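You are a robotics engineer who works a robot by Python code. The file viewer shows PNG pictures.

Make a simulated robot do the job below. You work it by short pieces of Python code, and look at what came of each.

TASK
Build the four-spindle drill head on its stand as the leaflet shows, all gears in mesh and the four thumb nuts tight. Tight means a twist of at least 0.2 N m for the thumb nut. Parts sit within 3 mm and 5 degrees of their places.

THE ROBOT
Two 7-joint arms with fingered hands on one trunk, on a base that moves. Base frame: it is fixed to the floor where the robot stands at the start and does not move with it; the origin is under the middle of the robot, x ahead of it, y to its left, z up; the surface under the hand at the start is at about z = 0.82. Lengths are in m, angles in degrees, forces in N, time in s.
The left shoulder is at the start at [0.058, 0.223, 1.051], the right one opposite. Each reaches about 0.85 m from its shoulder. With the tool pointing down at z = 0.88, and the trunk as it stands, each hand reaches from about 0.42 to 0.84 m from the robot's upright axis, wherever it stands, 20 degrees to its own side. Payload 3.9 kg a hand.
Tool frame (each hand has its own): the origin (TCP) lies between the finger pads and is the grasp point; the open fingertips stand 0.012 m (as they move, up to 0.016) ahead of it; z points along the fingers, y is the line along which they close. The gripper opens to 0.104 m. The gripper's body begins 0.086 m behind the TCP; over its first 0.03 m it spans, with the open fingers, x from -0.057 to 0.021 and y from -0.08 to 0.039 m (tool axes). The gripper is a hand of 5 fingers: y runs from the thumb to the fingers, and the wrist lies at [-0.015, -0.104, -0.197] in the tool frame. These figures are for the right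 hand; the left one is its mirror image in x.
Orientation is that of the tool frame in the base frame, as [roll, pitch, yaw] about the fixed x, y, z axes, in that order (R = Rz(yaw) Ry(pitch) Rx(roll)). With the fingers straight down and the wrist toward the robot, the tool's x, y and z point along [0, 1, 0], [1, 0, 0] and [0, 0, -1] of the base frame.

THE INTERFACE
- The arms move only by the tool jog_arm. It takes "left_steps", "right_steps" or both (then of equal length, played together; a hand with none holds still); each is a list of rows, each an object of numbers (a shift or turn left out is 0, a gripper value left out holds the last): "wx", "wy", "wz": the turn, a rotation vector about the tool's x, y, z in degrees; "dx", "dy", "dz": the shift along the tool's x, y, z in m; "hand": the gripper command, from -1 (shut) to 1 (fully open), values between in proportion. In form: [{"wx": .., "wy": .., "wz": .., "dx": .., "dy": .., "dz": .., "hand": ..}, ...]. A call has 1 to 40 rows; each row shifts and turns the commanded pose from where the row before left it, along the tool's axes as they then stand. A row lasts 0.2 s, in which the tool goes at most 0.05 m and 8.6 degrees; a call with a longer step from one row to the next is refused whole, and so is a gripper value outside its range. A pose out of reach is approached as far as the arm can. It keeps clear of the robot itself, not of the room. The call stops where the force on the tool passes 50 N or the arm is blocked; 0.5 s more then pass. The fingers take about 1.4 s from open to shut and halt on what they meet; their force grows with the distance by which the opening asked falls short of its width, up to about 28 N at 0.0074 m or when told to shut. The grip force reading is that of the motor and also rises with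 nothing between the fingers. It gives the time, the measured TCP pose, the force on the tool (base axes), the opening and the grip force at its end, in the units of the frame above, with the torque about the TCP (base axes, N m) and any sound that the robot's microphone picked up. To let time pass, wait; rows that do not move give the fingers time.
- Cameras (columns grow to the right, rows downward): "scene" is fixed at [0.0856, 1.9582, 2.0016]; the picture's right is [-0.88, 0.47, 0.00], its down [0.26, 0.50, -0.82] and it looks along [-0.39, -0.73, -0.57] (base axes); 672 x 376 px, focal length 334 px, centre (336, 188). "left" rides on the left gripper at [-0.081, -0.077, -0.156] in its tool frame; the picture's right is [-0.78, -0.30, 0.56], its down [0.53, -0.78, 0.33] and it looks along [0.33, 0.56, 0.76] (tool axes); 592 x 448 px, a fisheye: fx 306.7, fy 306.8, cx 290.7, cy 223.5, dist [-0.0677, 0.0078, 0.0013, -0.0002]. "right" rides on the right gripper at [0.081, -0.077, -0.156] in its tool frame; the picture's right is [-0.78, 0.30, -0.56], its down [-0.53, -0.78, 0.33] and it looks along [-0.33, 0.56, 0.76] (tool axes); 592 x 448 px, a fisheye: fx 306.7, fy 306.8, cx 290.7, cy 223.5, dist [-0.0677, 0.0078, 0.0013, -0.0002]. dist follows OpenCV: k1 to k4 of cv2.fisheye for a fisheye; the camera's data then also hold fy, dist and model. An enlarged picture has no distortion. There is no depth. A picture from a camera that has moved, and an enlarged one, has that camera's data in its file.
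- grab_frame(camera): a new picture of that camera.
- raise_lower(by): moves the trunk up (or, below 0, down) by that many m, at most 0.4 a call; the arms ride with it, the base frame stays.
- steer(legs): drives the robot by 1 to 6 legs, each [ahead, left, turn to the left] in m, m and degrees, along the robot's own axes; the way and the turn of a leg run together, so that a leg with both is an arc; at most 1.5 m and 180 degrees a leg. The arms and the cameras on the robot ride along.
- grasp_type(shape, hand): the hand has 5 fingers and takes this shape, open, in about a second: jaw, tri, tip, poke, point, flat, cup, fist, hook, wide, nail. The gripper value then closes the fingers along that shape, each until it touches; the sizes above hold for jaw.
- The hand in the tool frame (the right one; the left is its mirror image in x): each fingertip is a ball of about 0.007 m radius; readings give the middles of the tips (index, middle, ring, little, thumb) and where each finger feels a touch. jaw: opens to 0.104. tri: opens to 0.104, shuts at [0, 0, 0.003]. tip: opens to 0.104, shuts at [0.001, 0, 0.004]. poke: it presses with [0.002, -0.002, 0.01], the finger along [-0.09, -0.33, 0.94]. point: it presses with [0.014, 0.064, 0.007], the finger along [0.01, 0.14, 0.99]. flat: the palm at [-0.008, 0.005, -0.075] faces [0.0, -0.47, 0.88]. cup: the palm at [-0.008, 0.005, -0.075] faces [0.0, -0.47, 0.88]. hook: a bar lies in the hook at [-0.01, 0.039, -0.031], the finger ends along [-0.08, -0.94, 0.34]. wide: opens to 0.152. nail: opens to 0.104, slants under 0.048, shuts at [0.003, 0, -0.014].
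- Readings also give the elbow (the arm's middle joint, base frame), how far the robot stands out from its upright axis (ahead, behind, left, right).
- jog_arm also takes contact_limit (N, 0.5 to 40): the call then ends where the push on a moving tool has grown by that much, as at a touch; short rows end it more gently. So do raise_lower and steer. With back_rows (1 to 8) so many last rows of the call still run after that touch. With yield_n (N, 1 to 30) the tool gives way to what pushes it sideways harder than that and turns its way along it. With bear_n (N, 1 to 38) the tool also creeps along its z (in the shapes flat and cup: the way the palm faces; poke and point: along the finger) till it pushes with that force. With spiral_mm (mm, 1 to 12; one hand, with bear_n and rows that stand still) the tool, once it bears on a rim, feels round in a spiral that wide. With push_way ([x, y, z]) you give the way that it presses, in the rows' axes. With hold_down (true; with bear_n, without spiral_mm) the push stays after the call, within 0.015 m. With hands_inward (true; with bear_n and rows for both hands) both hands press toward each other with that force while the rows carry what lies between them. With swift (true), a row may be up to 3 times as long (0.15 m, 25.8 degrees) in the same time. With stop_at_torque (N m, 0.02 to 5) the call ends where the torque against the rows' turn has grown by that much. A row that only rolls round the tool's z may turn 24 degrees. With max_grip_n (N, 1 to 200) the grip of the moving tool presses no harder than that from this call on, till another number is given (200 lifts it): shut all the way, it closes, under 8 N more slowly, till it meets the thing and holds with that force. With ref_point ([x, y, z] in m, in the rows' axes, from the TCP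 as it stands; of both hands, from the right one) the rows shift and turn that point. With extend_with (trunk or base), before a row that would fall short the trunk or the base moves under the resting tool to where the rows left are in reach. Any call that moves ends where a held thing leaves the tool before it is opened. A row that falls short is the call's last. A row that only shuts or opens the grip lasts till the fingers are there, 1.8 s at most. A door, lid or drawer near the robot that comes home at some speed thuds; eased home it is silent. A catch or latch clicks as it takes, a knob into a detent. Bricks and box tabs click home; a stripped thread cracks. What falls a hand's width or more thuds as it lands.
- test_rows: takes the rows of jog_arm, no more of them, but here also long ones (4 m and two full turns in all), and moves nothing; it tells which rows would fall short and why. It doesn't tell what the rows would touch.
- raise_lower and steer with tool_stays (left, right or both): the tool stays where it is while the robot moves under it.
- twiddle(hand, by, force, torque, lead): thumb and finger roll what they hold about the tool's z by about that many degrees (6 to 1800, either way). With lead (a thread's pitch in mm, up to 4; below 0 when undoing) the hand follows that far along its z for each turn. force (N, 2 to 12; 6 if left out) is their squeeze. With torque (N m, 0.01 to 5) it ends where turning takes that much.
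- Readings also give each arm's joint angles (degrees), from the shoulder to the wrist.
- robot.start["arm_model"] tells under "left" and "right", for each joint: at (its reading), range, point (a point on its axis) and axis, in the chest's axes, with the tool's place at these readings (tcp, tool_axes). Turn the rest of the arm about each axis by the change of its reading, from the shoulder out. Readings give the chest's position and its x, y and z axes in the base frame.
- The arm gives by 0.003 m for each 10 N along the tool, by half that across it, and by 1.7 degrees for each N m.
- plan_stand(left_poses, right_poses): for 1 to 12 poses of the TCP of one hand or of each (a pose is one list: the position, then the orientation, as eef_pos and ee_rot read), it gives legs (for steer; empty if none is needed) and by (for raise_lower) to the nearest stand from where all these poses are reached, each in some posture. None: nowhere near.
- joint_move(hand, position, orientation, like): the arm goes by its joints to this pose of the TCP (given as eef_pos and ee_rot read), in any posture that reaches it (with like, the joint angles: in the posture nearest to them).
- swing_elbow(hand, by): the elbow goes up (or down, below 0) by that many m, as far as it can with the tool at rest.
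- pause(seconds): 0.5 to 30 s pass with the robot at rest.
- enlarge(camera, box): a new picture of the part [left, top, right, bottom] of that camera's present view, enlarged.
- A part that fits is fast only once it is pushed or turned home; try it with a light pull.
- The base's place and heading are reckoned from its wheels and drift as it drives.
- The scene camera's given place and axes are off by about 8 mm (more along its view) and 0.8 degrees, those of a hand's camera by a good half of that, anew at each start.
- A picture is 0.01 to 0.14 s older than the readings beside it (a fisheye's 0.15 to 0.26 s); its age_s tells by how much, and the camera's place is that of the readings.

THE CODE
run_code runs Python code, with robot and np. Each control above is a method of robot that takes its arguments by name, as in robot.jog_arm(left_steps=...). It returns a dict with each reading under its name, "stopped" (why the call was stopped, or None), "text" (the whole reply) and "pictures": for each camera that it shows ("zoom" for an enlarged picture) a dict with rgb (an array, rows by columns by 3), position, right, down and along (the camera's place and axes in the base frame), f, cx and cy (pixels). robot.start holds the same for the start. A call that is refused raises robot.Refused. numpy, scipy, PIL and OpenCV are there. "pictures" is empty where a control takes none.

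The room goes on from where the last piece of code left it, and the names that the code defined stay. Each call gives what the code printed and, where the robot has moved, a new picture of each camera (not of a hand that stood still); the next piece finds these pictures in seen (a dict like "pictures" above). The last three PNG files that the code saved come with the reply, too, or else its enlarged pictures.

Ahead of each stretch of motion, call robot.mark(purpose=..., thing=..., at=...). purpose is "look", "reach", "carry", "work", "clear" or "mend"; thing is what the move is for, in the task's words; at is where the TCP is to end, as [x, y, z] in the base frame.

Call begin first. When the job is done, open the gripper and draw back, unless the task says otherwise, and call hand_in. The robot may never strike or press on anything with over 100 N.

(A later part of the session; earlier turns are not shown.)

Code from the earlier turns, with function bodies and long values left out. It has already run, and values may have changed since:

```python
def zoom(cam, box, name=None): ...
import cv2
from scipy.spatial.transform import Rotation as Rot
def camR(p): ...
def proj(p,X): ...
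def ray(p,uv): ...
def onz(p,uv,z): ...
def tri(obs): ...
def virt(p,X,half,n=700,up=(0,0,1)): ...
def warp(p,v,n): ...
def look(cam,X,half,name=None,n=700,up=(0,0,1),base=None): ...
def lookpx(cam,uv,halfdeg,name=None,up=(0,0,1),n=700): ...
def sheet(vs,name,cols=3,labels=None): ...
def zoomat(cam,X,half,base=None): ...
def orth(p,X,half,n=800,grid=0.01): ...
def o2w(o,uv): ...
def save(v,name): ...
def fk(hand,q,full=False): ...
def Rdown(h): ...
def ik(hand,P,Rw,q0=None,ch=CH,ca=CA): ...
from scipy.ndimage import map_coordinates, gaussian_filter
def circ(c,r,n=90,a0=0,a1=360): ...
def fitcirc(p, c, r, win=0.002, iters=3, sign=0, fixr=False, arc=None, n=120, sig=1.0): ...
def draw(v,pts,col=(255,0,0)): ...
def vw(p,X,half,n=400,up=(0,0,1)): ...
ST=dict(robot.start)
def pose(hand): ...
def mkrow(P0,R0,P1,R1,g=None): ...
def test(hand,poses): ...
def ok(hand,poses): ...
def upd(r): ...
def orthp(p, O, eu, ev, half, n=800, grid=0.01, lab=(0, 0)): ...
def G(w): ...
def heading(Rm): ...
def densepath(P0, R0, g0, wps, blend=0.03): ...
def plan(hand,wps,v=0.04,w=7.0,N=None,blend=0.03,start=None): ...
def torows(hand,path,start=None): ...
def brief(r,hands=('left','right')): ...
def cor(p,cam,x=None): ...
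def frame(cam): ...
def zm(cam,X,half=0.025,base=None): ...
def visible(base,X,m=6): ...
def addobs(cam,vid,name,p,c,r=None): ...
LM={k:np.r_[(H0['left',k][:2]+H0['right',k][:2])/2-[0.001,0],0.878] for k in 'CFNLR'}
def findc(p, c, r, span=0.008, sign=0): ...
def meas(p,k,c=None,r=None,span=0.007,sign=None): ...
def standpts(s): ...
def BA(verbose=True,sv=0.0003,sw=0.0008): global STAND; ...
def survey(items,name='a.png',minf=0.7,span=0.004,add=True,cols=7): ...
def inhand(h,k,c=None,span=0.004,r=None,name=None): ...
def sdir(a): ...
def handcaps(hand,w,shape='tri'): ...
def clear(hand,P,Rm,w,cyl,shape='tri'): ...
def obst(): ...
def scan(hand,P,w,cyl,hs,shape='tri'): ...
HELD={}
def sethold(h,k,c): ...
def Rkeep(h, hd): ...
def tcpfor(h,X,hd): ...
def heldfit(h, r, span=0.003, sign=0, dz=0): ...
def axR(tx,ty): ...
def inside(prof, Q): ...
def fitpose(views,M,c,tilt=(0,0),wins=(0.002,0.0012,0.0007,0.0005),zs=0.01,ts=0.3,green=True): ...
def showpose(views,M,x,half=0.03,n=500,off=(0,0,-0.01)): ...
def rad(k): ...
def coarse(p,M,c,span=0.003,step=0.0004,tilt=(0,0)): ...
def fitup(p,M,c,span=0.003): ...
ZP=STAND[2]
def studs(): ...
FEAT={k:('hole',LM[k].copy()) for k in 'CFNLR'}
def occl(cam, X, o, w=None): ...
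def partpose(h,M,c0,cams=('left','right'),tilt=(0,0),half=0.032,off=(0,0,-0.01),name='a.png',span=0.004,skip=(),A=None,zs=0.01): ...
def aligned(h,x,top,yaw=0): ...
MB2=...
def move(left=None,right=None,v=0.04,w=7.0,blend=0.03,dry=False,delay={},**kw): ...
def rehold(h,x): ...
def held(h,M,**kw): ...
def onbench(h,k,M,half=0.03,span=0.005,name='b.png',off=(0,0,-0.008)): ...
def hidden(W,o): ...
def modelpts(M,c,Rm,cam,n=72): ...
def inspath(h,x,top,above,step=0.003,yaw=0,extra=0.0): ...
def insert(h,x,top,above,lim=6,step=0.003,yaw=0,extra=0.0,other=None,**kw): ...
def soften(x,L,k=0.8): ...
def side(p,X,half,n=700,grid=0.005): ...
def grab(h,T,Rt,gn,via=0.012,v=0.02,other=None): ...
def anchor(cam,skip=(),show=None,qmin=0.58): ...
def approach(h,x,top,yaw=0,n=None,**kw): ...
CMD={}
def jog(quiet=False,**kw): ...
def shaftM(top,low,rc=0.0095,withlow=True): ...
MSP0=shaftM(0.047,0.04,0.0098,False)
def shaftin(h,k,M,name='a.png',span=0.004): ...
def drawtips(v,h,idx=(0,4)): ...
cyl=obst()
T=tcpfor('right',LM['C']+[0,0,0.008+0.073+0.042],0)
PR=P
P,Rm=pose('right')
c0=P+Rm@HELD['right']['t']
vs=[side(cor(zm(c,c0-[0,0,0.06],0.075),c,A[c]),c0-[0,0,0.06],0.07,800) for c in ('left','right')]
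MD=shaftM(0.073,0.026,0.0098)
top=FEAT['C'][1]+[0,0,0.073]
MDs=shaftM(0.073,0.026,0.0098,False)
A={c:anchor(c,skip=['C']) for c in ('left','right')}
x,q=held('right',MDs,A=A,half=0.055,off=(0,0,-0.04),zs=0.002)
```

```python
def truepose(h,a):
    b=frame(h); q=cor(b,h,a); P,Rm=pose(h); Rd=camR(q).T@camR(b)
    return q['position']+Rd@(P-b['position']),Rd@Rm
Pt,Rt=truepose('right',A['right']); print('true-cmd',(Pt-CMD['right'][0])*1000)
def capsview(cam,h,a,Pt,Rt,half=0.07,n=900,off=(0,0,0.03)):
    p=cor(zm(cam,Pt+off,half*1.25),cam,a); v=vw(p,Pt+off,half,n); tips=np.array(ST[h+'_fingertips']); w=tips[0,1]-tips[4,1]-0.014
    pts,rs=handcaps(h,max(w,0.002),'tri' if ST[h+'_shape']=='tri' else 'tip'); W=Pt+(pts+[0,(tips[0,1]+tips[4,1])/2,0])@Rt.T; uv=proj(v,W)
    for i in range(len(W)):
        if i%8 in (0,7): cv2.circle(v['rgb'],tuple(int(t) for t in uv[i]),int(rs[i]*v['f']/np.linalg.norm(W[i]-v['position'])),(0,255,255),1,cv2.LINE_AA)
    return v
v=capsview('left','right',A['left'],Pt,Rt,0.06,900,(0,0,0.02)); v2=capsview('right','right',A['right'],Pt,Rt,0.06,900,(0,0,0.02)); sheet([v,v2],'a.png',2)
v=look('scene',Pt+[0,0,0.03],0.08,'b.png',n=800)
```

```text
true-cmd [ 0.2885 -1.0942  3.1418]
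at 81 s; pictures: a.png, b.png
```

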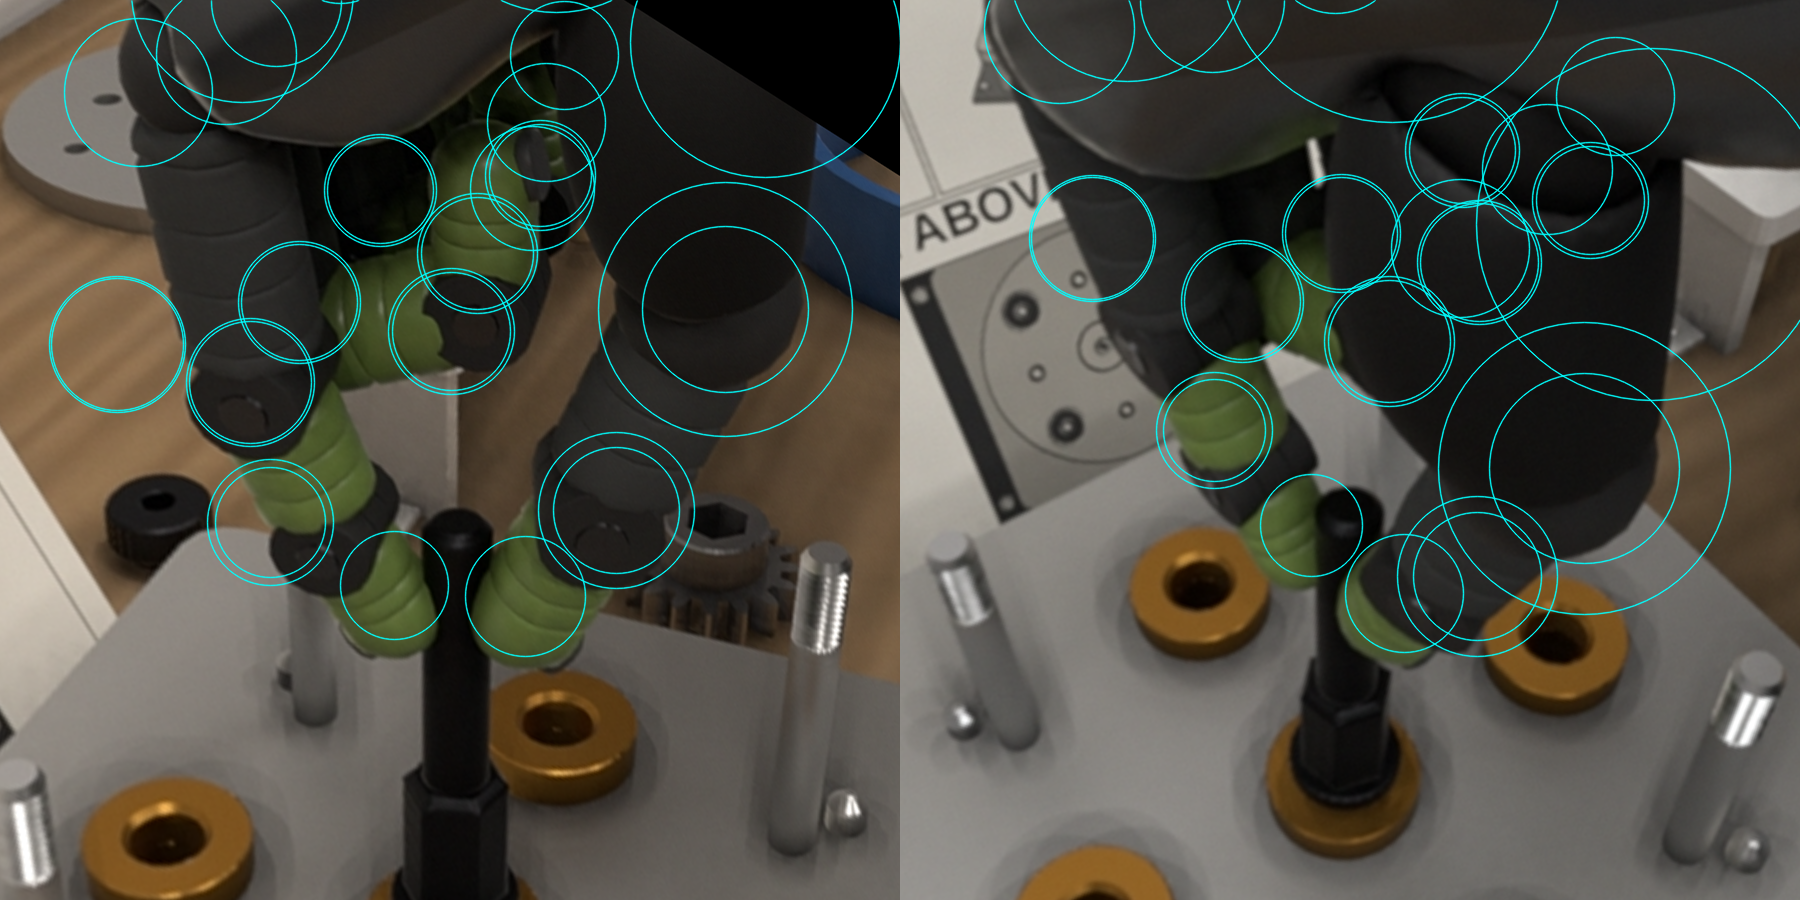

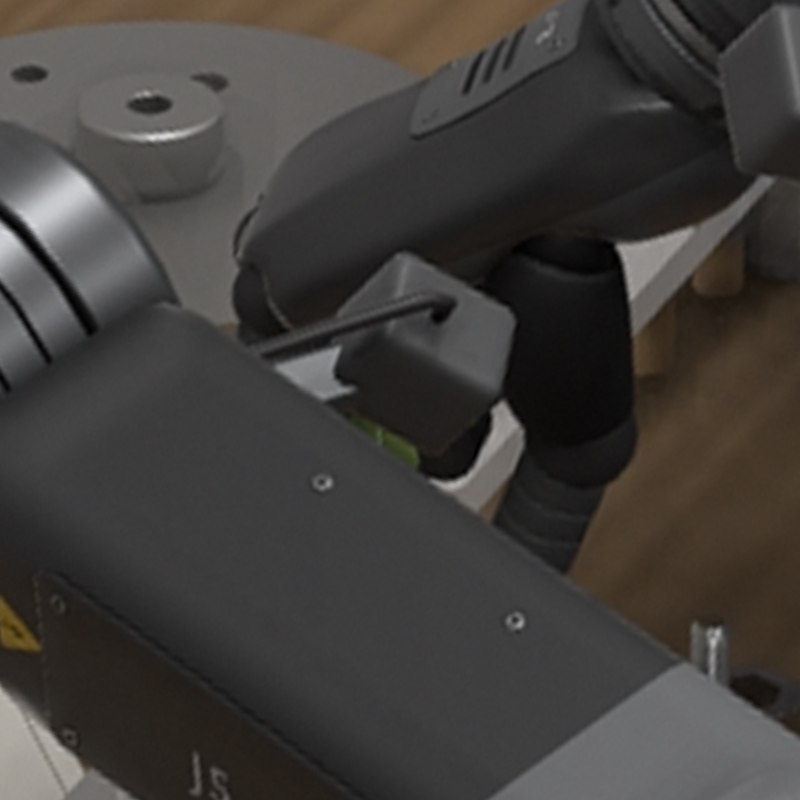

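```python
def handcaps(hand,w,shape='tri'):
    t=w*500+7; I=lambda a:np.interp(t,[8,20,28,59],a); caps=[]
    if shape=='tri':
        xi=-8.7; caps+=[((8.7,t,3.5),(8.7,I([22,35,43,66]),-7),7.5,7.7),((8.7,I([22,35,43,66]),-7),(8.7,I([36,47,53,65]),-32),8,8.7),((8.7,I([36,47,53,65]),-32),(8.7,36,-72),9,9)]
    else: xi=-1
    dip=I([18.5,31,39,66]); pip=I([28,39,46,65])
    caps+=[((xi,t,3.5),(xi*.8-1.7,dip,-5.5),7.3,7.7),((xi*.8-1.7,dip,-5.5),(xi*.55-3.9,pip,-27),7.7,8.7),((xi*.55-3.9,pip,-27),(-9,32,-72),9,9.5)]
    ip=I([20,30,36,56]); mcp=I([32,38,41,50])
    caps+=[((0,-t,3),(0,-ip,-10),8,9),((0,-ip,-10),(0,-mcp,-42),9.5,11.5),((0,-mcp,-42),(0,-34,-80),12,17)]
    caps+=[((27,28,-25),(26,2,-36),8.5,8.5),((26,2,-36),(25,-7,-57),8,7.5),((27,28,-25),(28,30,-70),9,9),((43,19,-36),(40,-5,-42),8,8),((40,-5,-42),(36,-8,-62),7.5,7),((43,19,-36),(46,25,-72),8.5,8.5)]
    if shape!='tri': caps+=[((9,28,-20),(9,0,-31),8.5,8.5),((9,0,-31),(9,-4,-52),8,7.5),((9,28,-20),(9,32,-70),9,9)]
    caps+=[((-8,25,-85),(45,20,-85),13,13),((-8,-10,-100),(42,-10,-100),15,15)]
    m=np.array([1 if hand=='left' else -1,1,1]); pts=[];rs=[]
    for a,b,r0,r1 in caps:
        for s in np.linspace(0,1,8): pts.append((np.array(a)*(1-s)+np.array(b)*s)*m/1000); rs.append((r0*(1-s)+r1*s)/1000)
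    return np.array(pts),np.array(rs)
for k in 'FNLR':
    c2=dict(cyl); c2.update({j:(*LM[j][:2],0.005,ZP+0.055) for j in 'FNLR' if j!=k}); print(k); scan('right',LM[k]+[0,0,0.053],0.018,c2,range(-65,61,5),'tip')
```

```text
F
right -65:6 -60:6 -55:7 -50:9 -45:11 -40:10 -35:8 -30:5 -25:4 -20:2 -15:2 -10:2 -5:3 0:4 5:6 10:8 15:10 20:13 25:16 30:16 35:13 40:11 45:9 50:7 55:6 60:4
N
right -65:7 -60:7 -55:6 -50:6 -45:6 -40:7 -35:4 -30:2 -25:1 -20:0 -15:1 -10:2 -5:4 0:6 5:6 10:6 15:3 20:0 25:-2 30:-3 35:-2 40:-1 45:-0 50:-0 55:-0 60:-0
L
right -65:-2 -60:-3 -55:-2 -50:-1 -45:-0 -40:-0 -35:-0 -30:-0 -25:1 -20:3 -15:4 -10:4 -5:3 0:4 5:5 10:6 15:7 20:6 25:6 30:6 35:7 40:9 45:11 50:10 55:8 60:5
R
right -65:16 -60:16 -55:13 -50:11 -45:9 -40:7 -35:6 -30:4 -25:4 -20:3 -15:3 -10:3 -5:3 0:4 5:6 10:6 15:6 20:6 25:7 30:7 35:6 40:6 45:6 50:7 55:4 60:2
at 81 s; pictures: none, as the robot has not moved
```

```python
robot.mark(purpose='clear',thing='drive shaft',at=pose('right')[0].tolist())
r=jog(right_steps=[dict(hand=G(0.022))])
def topick(k,hd,via):
    TR=LM[k]+[0,0,-0.0045]-Rdown(hd)@[0.0006,-0.001,0]
    robot.mark(purpose='reach',thing='spindle',at=TR.tolist())
    r=move(right=via+[(TR+[0,0,0.05],Rdown(hd),G(0.026)),(TR,)],blend=0.03)
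    return shaftin('right',k,MSP0)
LM['rk0']=np.array([0.4838,-0.1695,0.921])
PR,_=pose('right')
x,t=topick('rk0',20,[((PR[0],PR[1],1.005),Rdown(0))])
a=anchor('left',skip='C'); p=cor(zm('left',top-[0,0,0.04],0.055),'left',a); y,q=fitpose([p],MDs,top,zs=0.0005); print('drive',(y[:3]-top)*1000,np.degrees(y[3:]),q); sheet(showpose([p],MDs,y,0.055,600,(0,0,-0.04)),'b.png',1)
```

```text
t 82.4 stopped: None
  right [0.4404 0.065  0.9534] hd 0.0 tilt -0.7 -0.7 F [0.5, -0.4, 0.3] M [0.02, -0.02, 0.0] open 0.0214 grip 0.0
   > left_mean force: [-0.28, -0.04, 0.16]
   > right_mean force: [0.25, 0.03, 0.15]
   > right joints allow a turn about the tool's z of: [90.0, -70.0]
    right meas-cmd mm [-0.2 -0.3 -0.1] deg [-0.3  0.3 -0. ]
t 85.9 stopped: None
  right [ 0.4854 -0.1677  0.915 ] hd 19.9 tilt -0.2 0.1 F [0.2, -0.1, 0.0] M [-0.04, -0.02, -0.02] open 0.0232 grip 0.1
   > right joints allow a turn about the tool's z of: [330.0, -20.0]
    right meas-cmd mm [ 0.1  1.5 -0.5] deg [-0.2  0.1 -0.1]
rk0 [ 0.485  -0.1695  0.921 ] [-1.4868 -2.2831] q 0.72 axis in tool mm [-1.8962 -0.7562  2.9839]
left anchor ['F', 'N', 'L', 'R', 'sFL', 'sNL', 'sNR', 'sFR'] res [0.08 0.04 0.04 0.09 0.06 0.08 0.07 0.06] off [-0.48  1.74 -0.65] [0.03 0.03 0.01]
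drive [-0.3171 -2.7789 -2.8824] [0.1937 0.1012] 0.7635782747603834
at 86 s; pictures: scene, right, a.png, b.png
```

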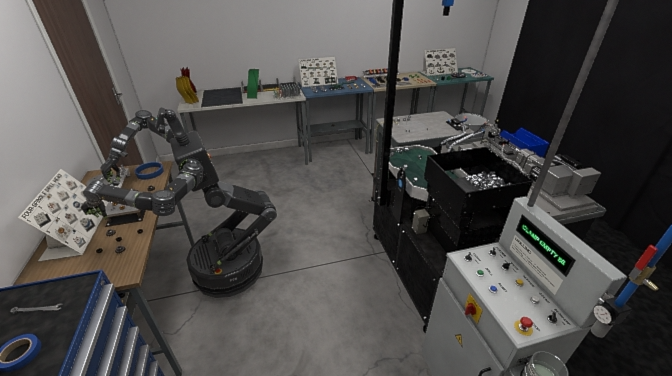

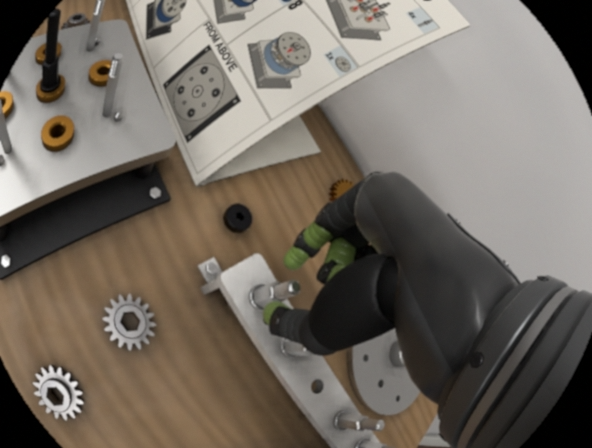

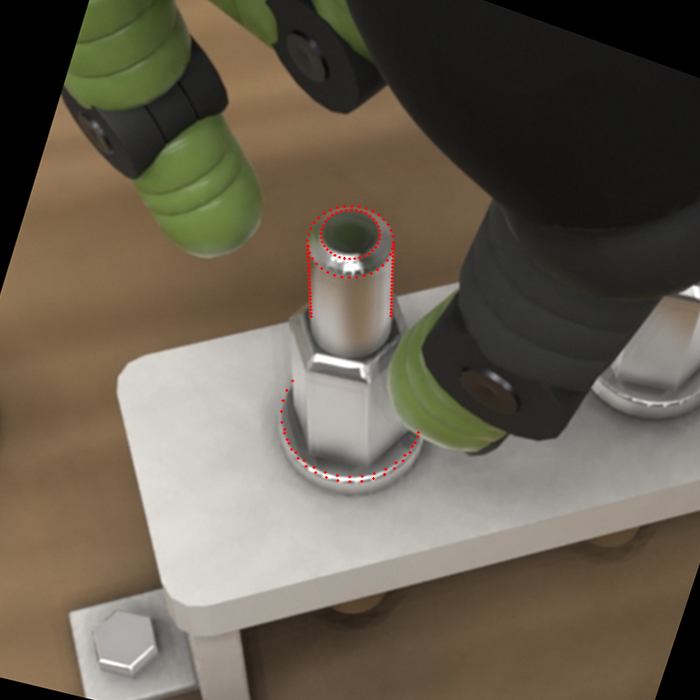

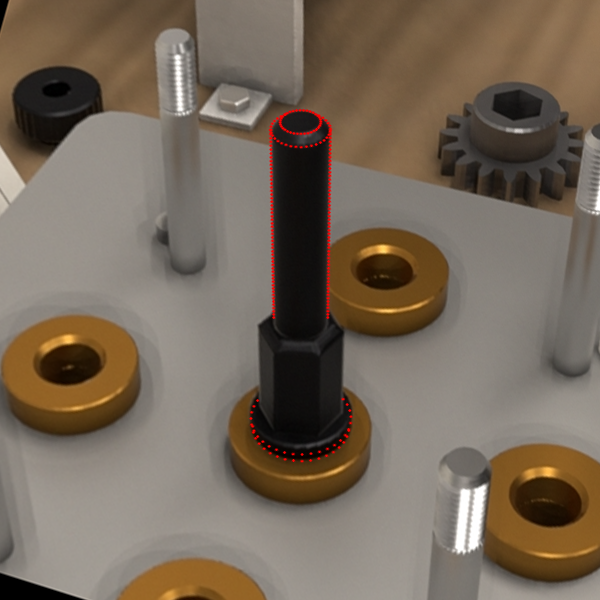

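```python
def shaftM(top,low,rc=0.0098,withlow=True,collar=True):
    zc=-top; rj=0.00492
    M=dict(circles=[(0.0034,0),(rj,-0.0015)]+([(rc-0.0004,zc+0.0002,'near')] if collar else []),sides=[(rj,zc+0.029,-0.0015)],
      prof=[(-0.0015,0,-1,-1,rj,0.0034),(zc+0.027,-0.0015,-1,-1,rj,rj),(zc+0.003,zc+0.027,-1,-1,0.0079,0.0079),(zc,zc+0.003,-1,-1,rc-0.0004,rc-0.0004),(zc-low,zc,-1,-1,0.0059,0.0059)])
    if withlow: M['sides'].append((0.0059,zc-low+0.002,zc-0.001)); M['circles'].append((0.0059,zc-low+0.0015,'near'))
    return M
MSPt=shaftM(0.047,0.045,withlow=False,collar=False); MSPs=shaftM(0.047,0.045,withlow=False); MDt=shaftM(0.073,0.026,withlow=False,collar=False)
def shaftin(h,k,M=None,name='a.png',span=0.004):
    p=zm(h,LM[k]+[0,0,-0.012],0.03); c,q=fitup(p,MSPt,LM[k],span); P,Rm=pose(h); x=np.r_[c,0,0]
    t=Rm.T@(c-P); print(k,c,'q %.2f'%q,'top in tool mm',t*1000); sheet(showpose([p],MSPt,x,0.03,500,(0,0,-0.012)),name,1); return x,t
def gripshaft(k,t):
    robot.mark(purpose='reach',thing='spindle',at=LM[k].tolist())
    r=jog(right_steps=[dict(dx=float(t[0]-0.0006),dy=float(t[1]+0.001),dz=float(t[2]+0.0045)),dict(dx=0.0),dict(hand=-1.0)],max_grip_n=15)
    x,t=shaftin('right',k,name='c.png'); P,Rm=pose('right'); HELD['right']=dict(k=k,t=t,Rg=Rm.copy(),hd=heading(Rm))
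    assert r['right_opening']>0.002 and r['right_gripper_force']>5
def tohole(k,hd,via,low=0.046):
    PR,_=pose('right'); T=tcpfor('right',FEAT[k][1]+[0,0,0.047+low+0.010],hd)
    robot.mark(purpose='carry',thing='spindle',at=T.tolist())
    r=move(right=[(PR+[0,0,0.10],)]+via+[((T[0],T[1],1.062),Rkeep('right',hd)),(T,)],blend=0.03)
    A={c:anchor(c,skip=[k]) for c in ('left','right')}; Pt,Rt=truepose('right',A['right']); print('true-cmd',(Pt-CMD['right'][0])*1000)
    return A
FEAT['C']=(MDt,FEAT['C'][1]+[0,0,0.073]); DT=FEAT.pop('C')
x,t=shaftin('right','rk0')
gripshaft('rk0',t)
A=tohole('F',26,[((0.487,-0.08,1.065),Rkeep('right',24))])
P,Rm=pose('right'); c0=P+Rm@HELD['right']['t']
vs=[side(cor(zm(c,c0-[0,0,0.06],0.075),c,A[c]),c0-[0,0,0.06],0.07,800) for c in ('left','right')]; sheet(vs,'a.png',2); print(c0)
```

```text
rk0 [ 0.4851 -0.1697  0.921 ] q 0.83 top in tool mm [-1.7628 -0.9473 -6.0064]
t 87.9 stopped: None
  right [ 0.487  -0.1703  0.9177] hd 19.9 tilt -0.2 0.2 F [-0.2, 0.0, -0.4] M [0.01, 0.04, 0.0] open 0.0041 grip 6.2
   > left_mean force: [0.21, -0.1, 0.04]
   > right_mean force: [0.11, 0.16, 0.26]
   > right_touch: [[0.0001, 0.0046, 0.0042], -, -, -, [-0.0036, -0.0055, 0.0025]]
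   > right joints allow a turn about the tool's z of: [330.0, -20.0]
    right meas-cmd mm [0.8 1.1 0.7] deg [-0.1  0.2 -0.1]
rk0 [ 0.4877 -0.1708  0.921 ] q 0.78 top in tool mm [-0.6484  0.4905 -3.3006]
t 91.4 stopped: None
  right [0.4878 0.0558 0.9916] hd 26.2 tilt -0.2 -0.1 F [-0.5, 0.1, -0.5] M [0.02, 0.0, 0.0] open 0.0045 grip 15.0
   > right_touch: [[0.0027, 0.0042, 0.0041], -, -, -, [0.0011, -0.0055, 0.0027]]
   > right joints allow a turn about the tool's z of: [100.0, -40.0]
    right meas-cmd mm [1.  0.4 0.3] deg [-0.3  0.   0.1]
left anchor ['N', 'L', 'R', 'sFL', 'sNL', 'sNR', 'sFR'] res [0.04 0.07 0.14 0.07 0.06 0.08 0.06] off [-0.69  1.62 -0.08] [0.03 0.03 0.01]
right anchor ['N', 'L', 'R', 'sFL', 'sNL', 'sNR', 'sFR'] res [0.05 0.04 0.14 0.02 0.06 0.01 0.08] off [0.15 0.24 0.78] [ 0.03 -0.01 -0.01]
true-cmd [ 1.4568 -0.0413 -0.2808]
[0.4885 0.0554 0.9949]
at 91 s; pictures: scene, right, c.png, a.png
```

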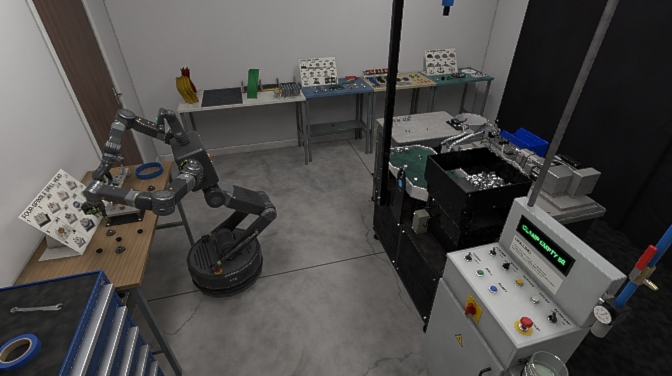

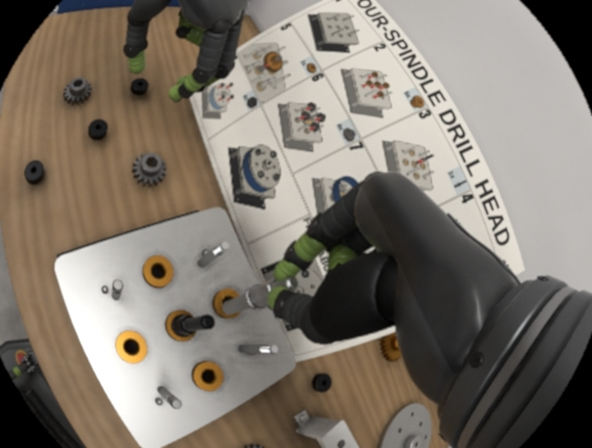

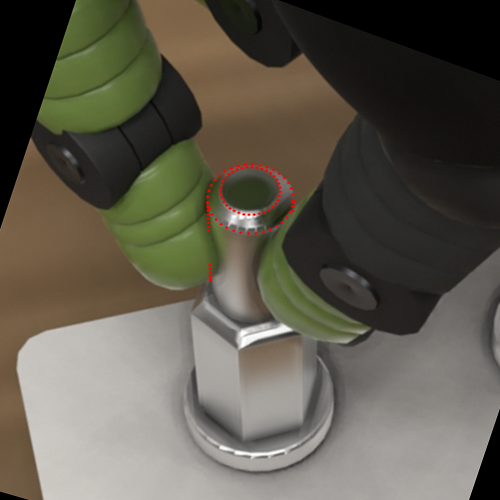

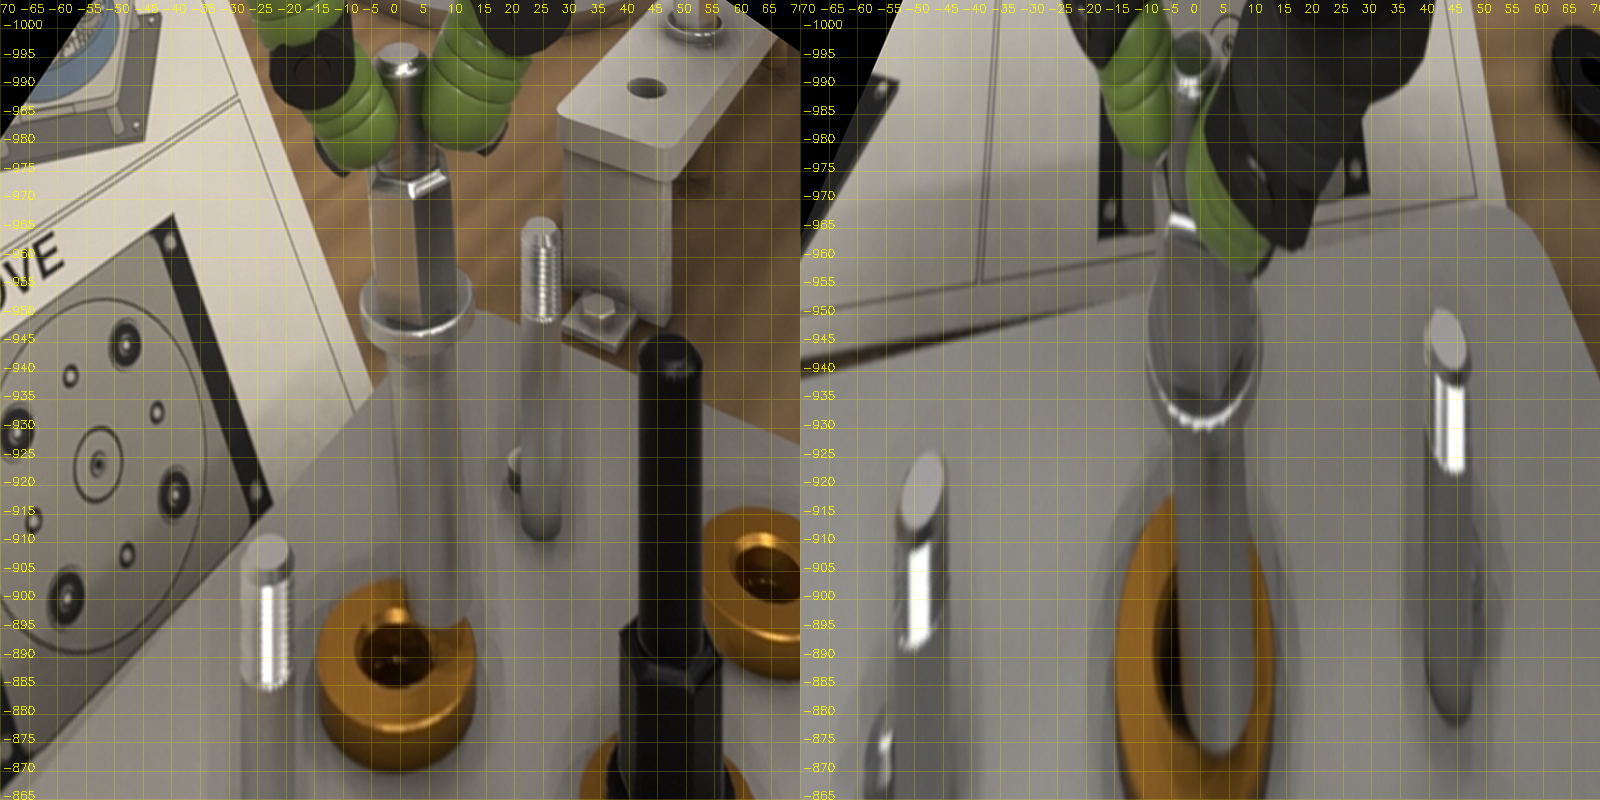

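```python
def edgescore(views,M,xs):
    out=np.zeros(len(xs)); x0=xs.mean(0)
    for p in views:
        img=gaussian_filter(p['rgb'].astype(float),(1.5,1.5,0)); gx=np.gradient(img,axis=1); gy=np.gradient(img,axis=0); H,W=img.shape[:2]
        R0=axR(*x0[3:5]); Pm,Tm=modelpts(M,x0[:3],R0,p['position'],36)
        uv=proj(p,x0[:3]+Pm@R0.T); tv=proj(p,x0[:3]+(Pm+1e-4*Tm)@R0.T)-uv; tv/=np.linalg.norm(tv,axis=1)[:,None]+1e-12
        Rs=Rot.from_rotvec(np.c_[xs[:,3:5],np.zeros(len(xs))]).as_matrix()
        U=proj(p,(xs[:,None,:3]+np.einsum('nij,mj->nmi',Rs,Pm)).reshape(-1,3))
        iu=np.clip(np.round(U[:,0]).astype(int),0,W-1); iv=np.clip(np.round(U[:,1]).astype(int),0,H-1)
        e=np.linalg.norm(gx[iv,iu].reshape(len(xs),-1,3)*(-tv[None,:,1,None])+gy[iv,iu].reshape(len(xs),-1,3)*tv[None,:,0,None],axis=2)
        out+=np.sqrt(np.minimum(e,8)).mean(1)
    return out
def shaftpose(A,M,L,name='a.png',h='right',rng=6):
    P,Rm=pose(h); c0=P+Rm@HELD[h]['t']; off=np.array([0,0,-L/2])
    views=[cor(zm(c,c0+off,L/2+0.012),c,A[c]) for c in A]
    tv=[cor(zm(c,c0-[0,0,0.005],0.018),c,A[c]) for c in A]
    g=np.arange(-0.004,0.00401,0.0005); xs=np.stack(np.meshgrid(g,g,g,[0],[0]),-1).reshape(-1,5)+np.r_[c0,0,0]
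    x=xs[edgescore(tv,MSPt,xs).argmax()]; x,q=fitpose(tv,MSPt,x[:3],wins=(0.0008,0.0005),ts=0.05)
    g=np.radians(np.arange(-rng,rng+.01,0.2)); xs=np.stack(np.meshgrid([0],[0],[0],g,g),-1).reshape(-1,5)+np.r_[x[:3],0,0]
    x=xs[edgescore(views,M,xs).argmax()]
    x,q=fitpose(views,M,x[:3],x[3:],wins=(0.0007,0.0005),zs=0.001); print('shaft',x[:3],np.degrees(x[3:]),round(q,2))
    sheet(showpose(views,M,x,L/2+0.012,800,off),name,2); return x,views
MSP=shaftM(0.047,0.046)
x,views=shaftpose(A,MSP,0.093)
for low in np.arange(0.042,0.053,0.001):
    M=dict(circles=[(0.0059,-0.047-low+0.0015,'near')],prof=shaftM(0.047,low)['prof']); print(round(low,3),[round(edgescore([p],M,x[None])[0],2) for p in views])
```

```text
shaft [0.4883 0.057  0.9965] [-1.1679  4.1869] 0.73
0.042 [np.float64(1.26), np.float64(1.68)]
0.043 [np.float64(1.36), np.float64(1.66)]
0.044 [np.float64(1.46), np.float64(1.64)]
0.045 [np.float64(1.44), np.float64(1.7)]
0.046 [np.float64(1.41), np.float64(1.95)]
0.047 [np.float64(1.51), np.float64(2.73)]
0.048 [np.float64(2.33), np.float64(2.83)]
0.049 [np.float64(2.53), np.float64(2.83)]
0.05 [np.float64(2.3), np.float64(2.76)]
0.051 [np.float64(1.68), np.float64(2.41)]
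0.052 [np.float64(1.59), np.float64(2.46)]
at 91 s; pictures: a.png
```

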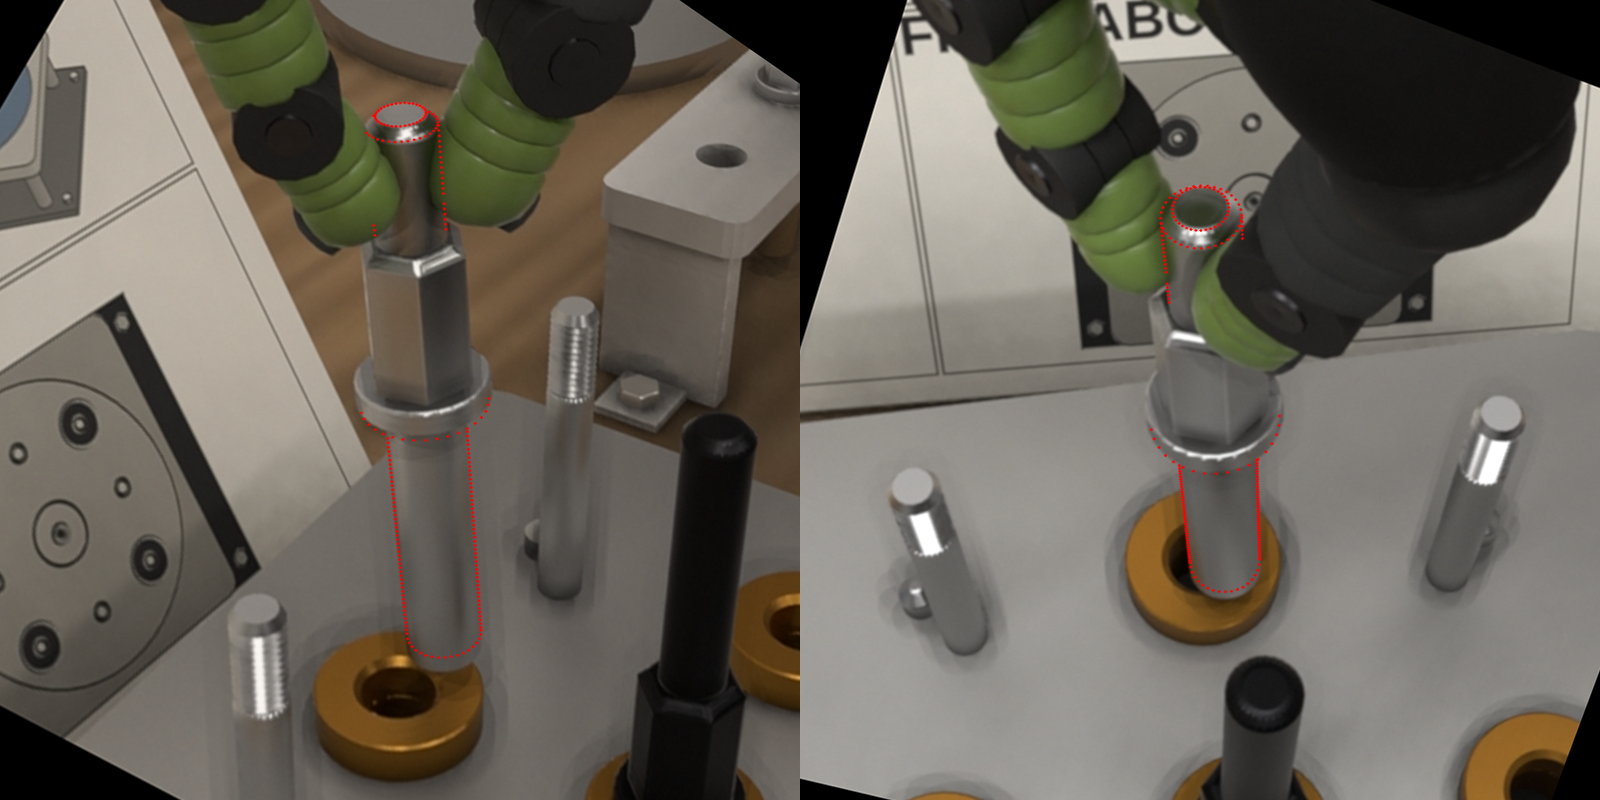

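```python
MSP=shaftM(0.0465,0.0495); MSPs=shaftM(0.0465,0.0495,withlow=False); LS=0.096
x,q=fitpose(views,MSP,x[:3],x[3:],wins=(0.0007,0.0005),zs=0.001); print(x[:3],np.degrees(x[3:]),q)
def tiperr(x,k,L=LS): return x[:3]+axR(*x[3:])@[0,0,-L]-FEAT[k][1]
print('tip - bore',tiperr(x,'F')*1000)
robot.mark(purpose='carry',thing='spindle',at=(FEAT['F'][1]+[0,0,0.044]).tolist())
approach('right',x,FEAT['F'][1]+[0,0,LS+0.005],n=3)
A={c:anchor(c,skip=['F']) for c in ('left','right')}; Pt,Rt=truepose('right',A['right']); print('true-cmd',(Pt-CMD['right'][0])*1000)
x,views=shaftpose(A,MSP,LS,rng=3); print('tip - bore',tiperr(x,'F')*1000)
```

```text
[0.4882 0.0571 0.9965] [-1.2025  4.0676] 0.8044692737430168
tip - bore [-7.5218 -1.18    8.7616]
    right meas-cmd mm [ 0.8  2.2 -0.7] deg [-0.2  0.3  0.1]
approach: err mm [-0.1642  1.829  -1.0577] None [-0.2, -0.2, -0.5]
left anchor ['N', 'L', 'R', 'sFL', 'sNL', 'sFR'] res [0.01 0.03 0.12 0.05 0.07 0.04] off [-0.61  1.65 -0.19] [0.03 0.02 0.02]
right anchor ['N', 'L', 'R', 'sFL', 'sNL', 'sNR', 'sFR'] res [0.5  0.5  0.58 0.03 0.54 0.19 0.06] off [ 0.66 -0.6  -1.78] [ 0.13  0.21 -0.  ]
true-cmd [-0.4183  2.3997  0.634 ]
shaft [0.4879 0.057  0.9944] [0.0515 1.2949] 0.78
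tip - bore [-3.1844  0.8858  6.4134]
at 92 s; pictures: scene, right, a.png
```

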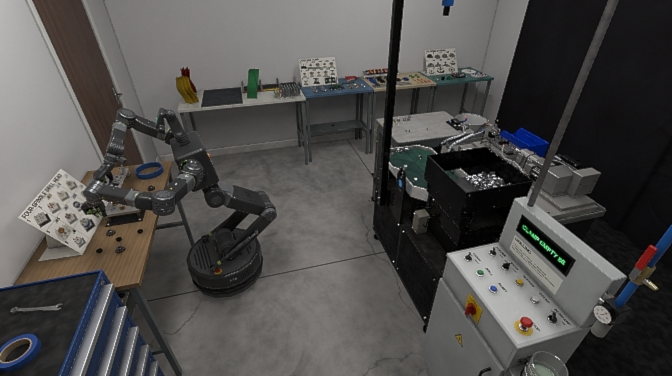

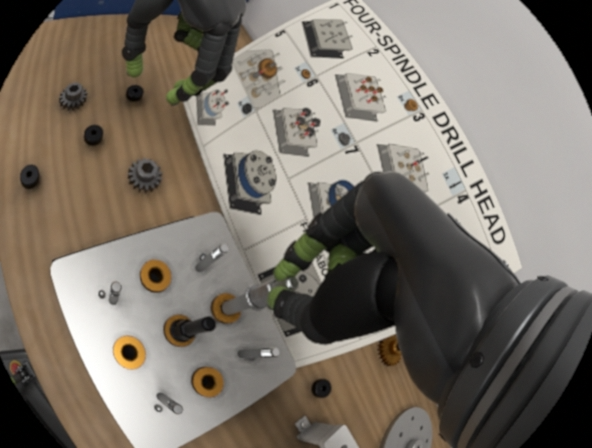

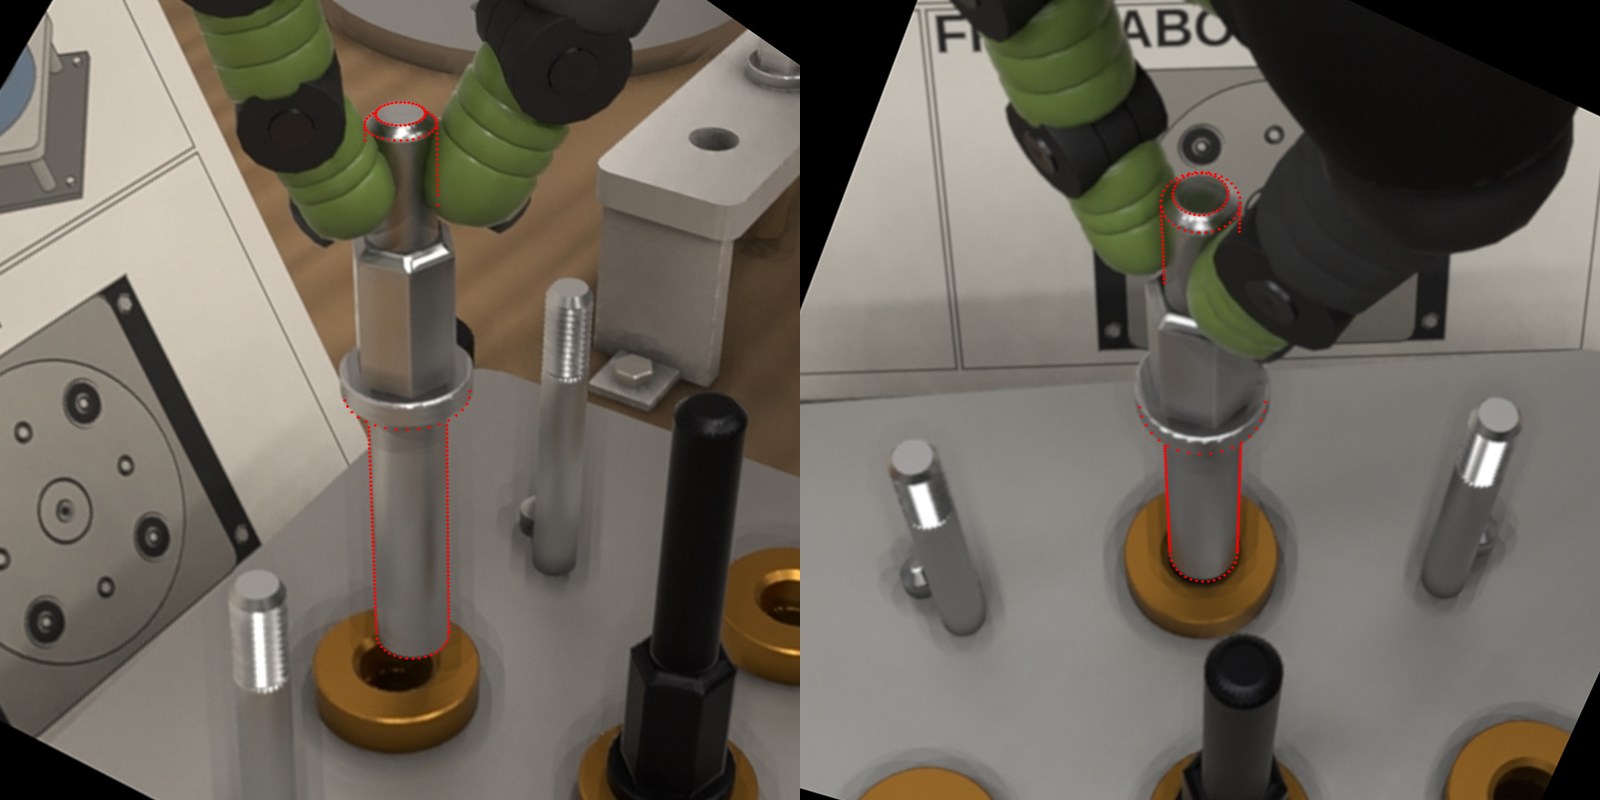

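```python
g=robot.grab_frame(camera='right'); print(g['text'], g['taken'])
A={c:anchor(c,skip=['F'],show='b.png') for c in ('left','right')}; Pt,Rt=truepose('right',A['right']); print('true-cmd',(Pt-CMD['right'][0])*1000)
x,views=shaftpose(A,MSP,LS,rng=3); print('tip - bore',tiperr(x,'F')*1000)
```

```text
taken 
left anchor ['N', 'L', 'R', 'sFL', 'sNL', 'sFR'] res [0.01 0.03 0.13 0.05 0.07 0.04] off [-0.6   1.64 -0.18] [0.03 0.02 0.02]
right anchor ['N', 'L', 'R', 'sFL', 'sNL', 'sNR', 'sFR'] res [0.5  0.5  0.57 0.03 0.54 0.2  0.06] off [ 0.66 -0.6  -1.78] [ 0.13  0.21 -0.  ]
true-cmd [-0.4196  2.3996  0.6327]
shaft [0.4879 0.057  0.9944] [0.0471 1.2839] 0.78
tip - bore [-3.1826  0.885   6.4197]
at 92 s; pictures: b.png, a.png
```

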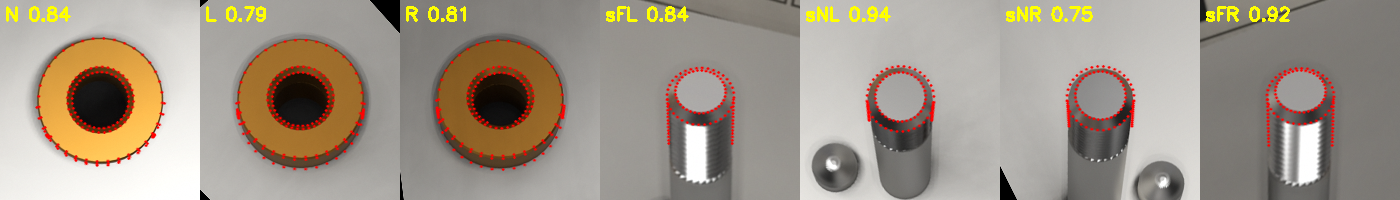

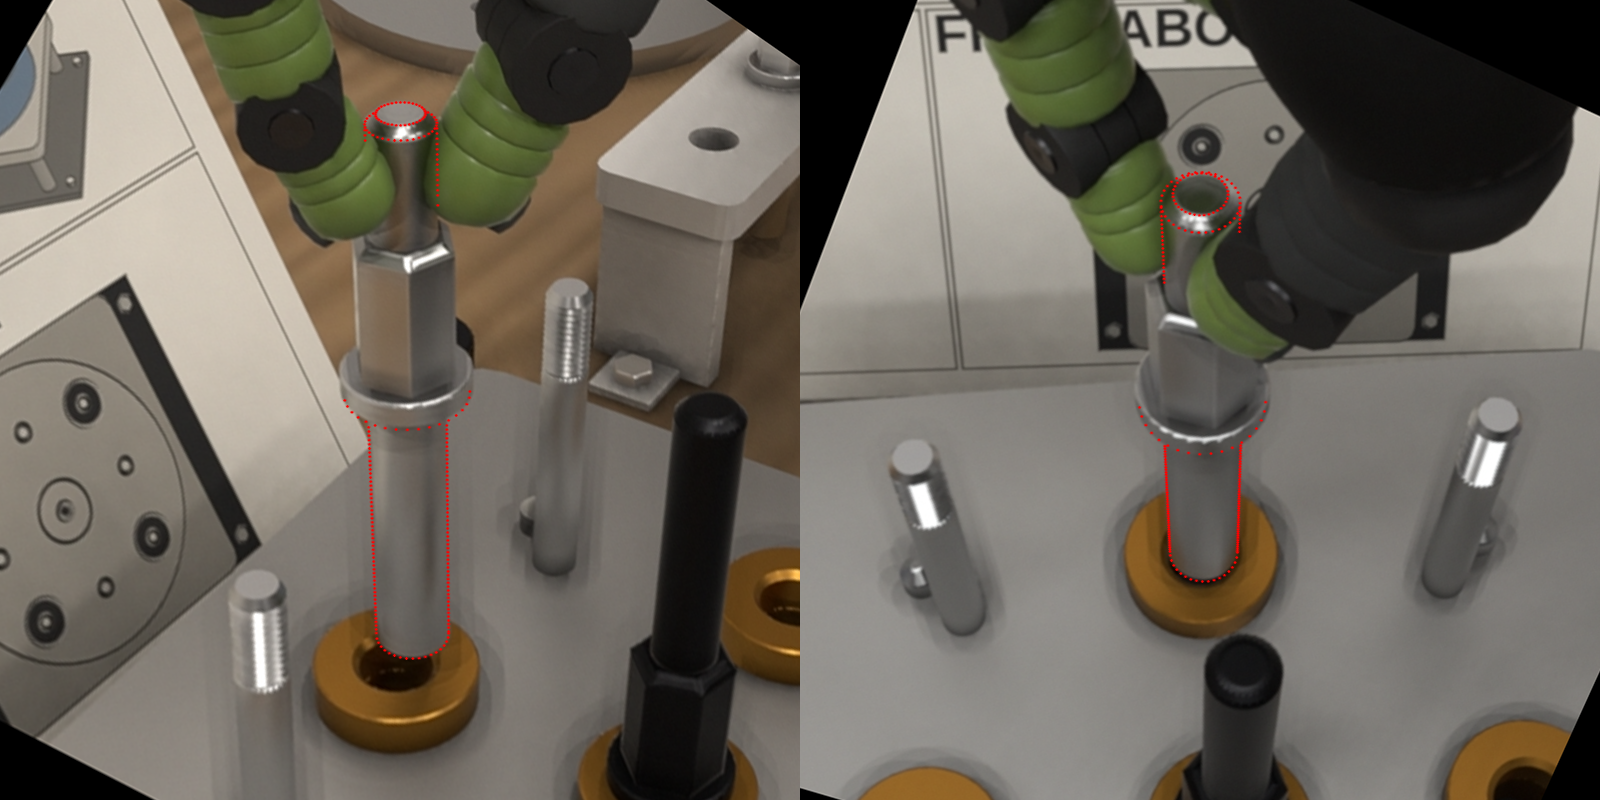

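```python
r=upd(robot.pause(seconds=0.5)); brief(r,['right'])
A={c:anchor(c,skip=['F']) for c in ('left','right')}; Pt,Rt=truepose('right',A['right']); print('true-cmd',(Pt-CMD['right'][0])*1000)
x,views=shaftpose(A,MSP,LS,rng=3); print('tip - bore',tiperr(x,'F')*1000)
```

```text
t 92.6 stopped: None
  right [0.4888 0.0568 0.9869] hd 26.3 tilt -4.2 -0.6 F [-0.2, -0.7, -0.8] M [0.01, 0.02, 0.02] open 0.0046 grip 15.6
   > left_mean force: [-0.13, -0.07, -0.41]
   > right_mean force: [0.24, 0.09, -1.07]
   > right_touch: [[0.0034, 0.0033, 0.0043], -, -, -, [0.0032, -0.0063, 0.0031]]
left anchor ['N', 'L', 'R', 'sFL', 'sNL', 'sFR'] res [0.02 0.04 0.11 0.06 0.07 0.04] off [-0.62  1.62 -0.23] [0.03 0.02 0.02]
right anchor ['N', 'L', 'R', 'sFL', 'sNL', 'sNR', 'sFR'] res [0.08 0.02 0.04 0.06 0.07 0.01 0.1 ] off [0.04 0.25 0.33] [ 0.03 -0.02 -0.05]
true-cmd [ 1.0379  1.7364 -1.1594]
shaft [0.4872 0.0577 0.9929] [1.9091 0.2527] 0.83
tip - bore [-2.156   4.6587  4.8897]
at 93 s; pictures: scene, a.png
```

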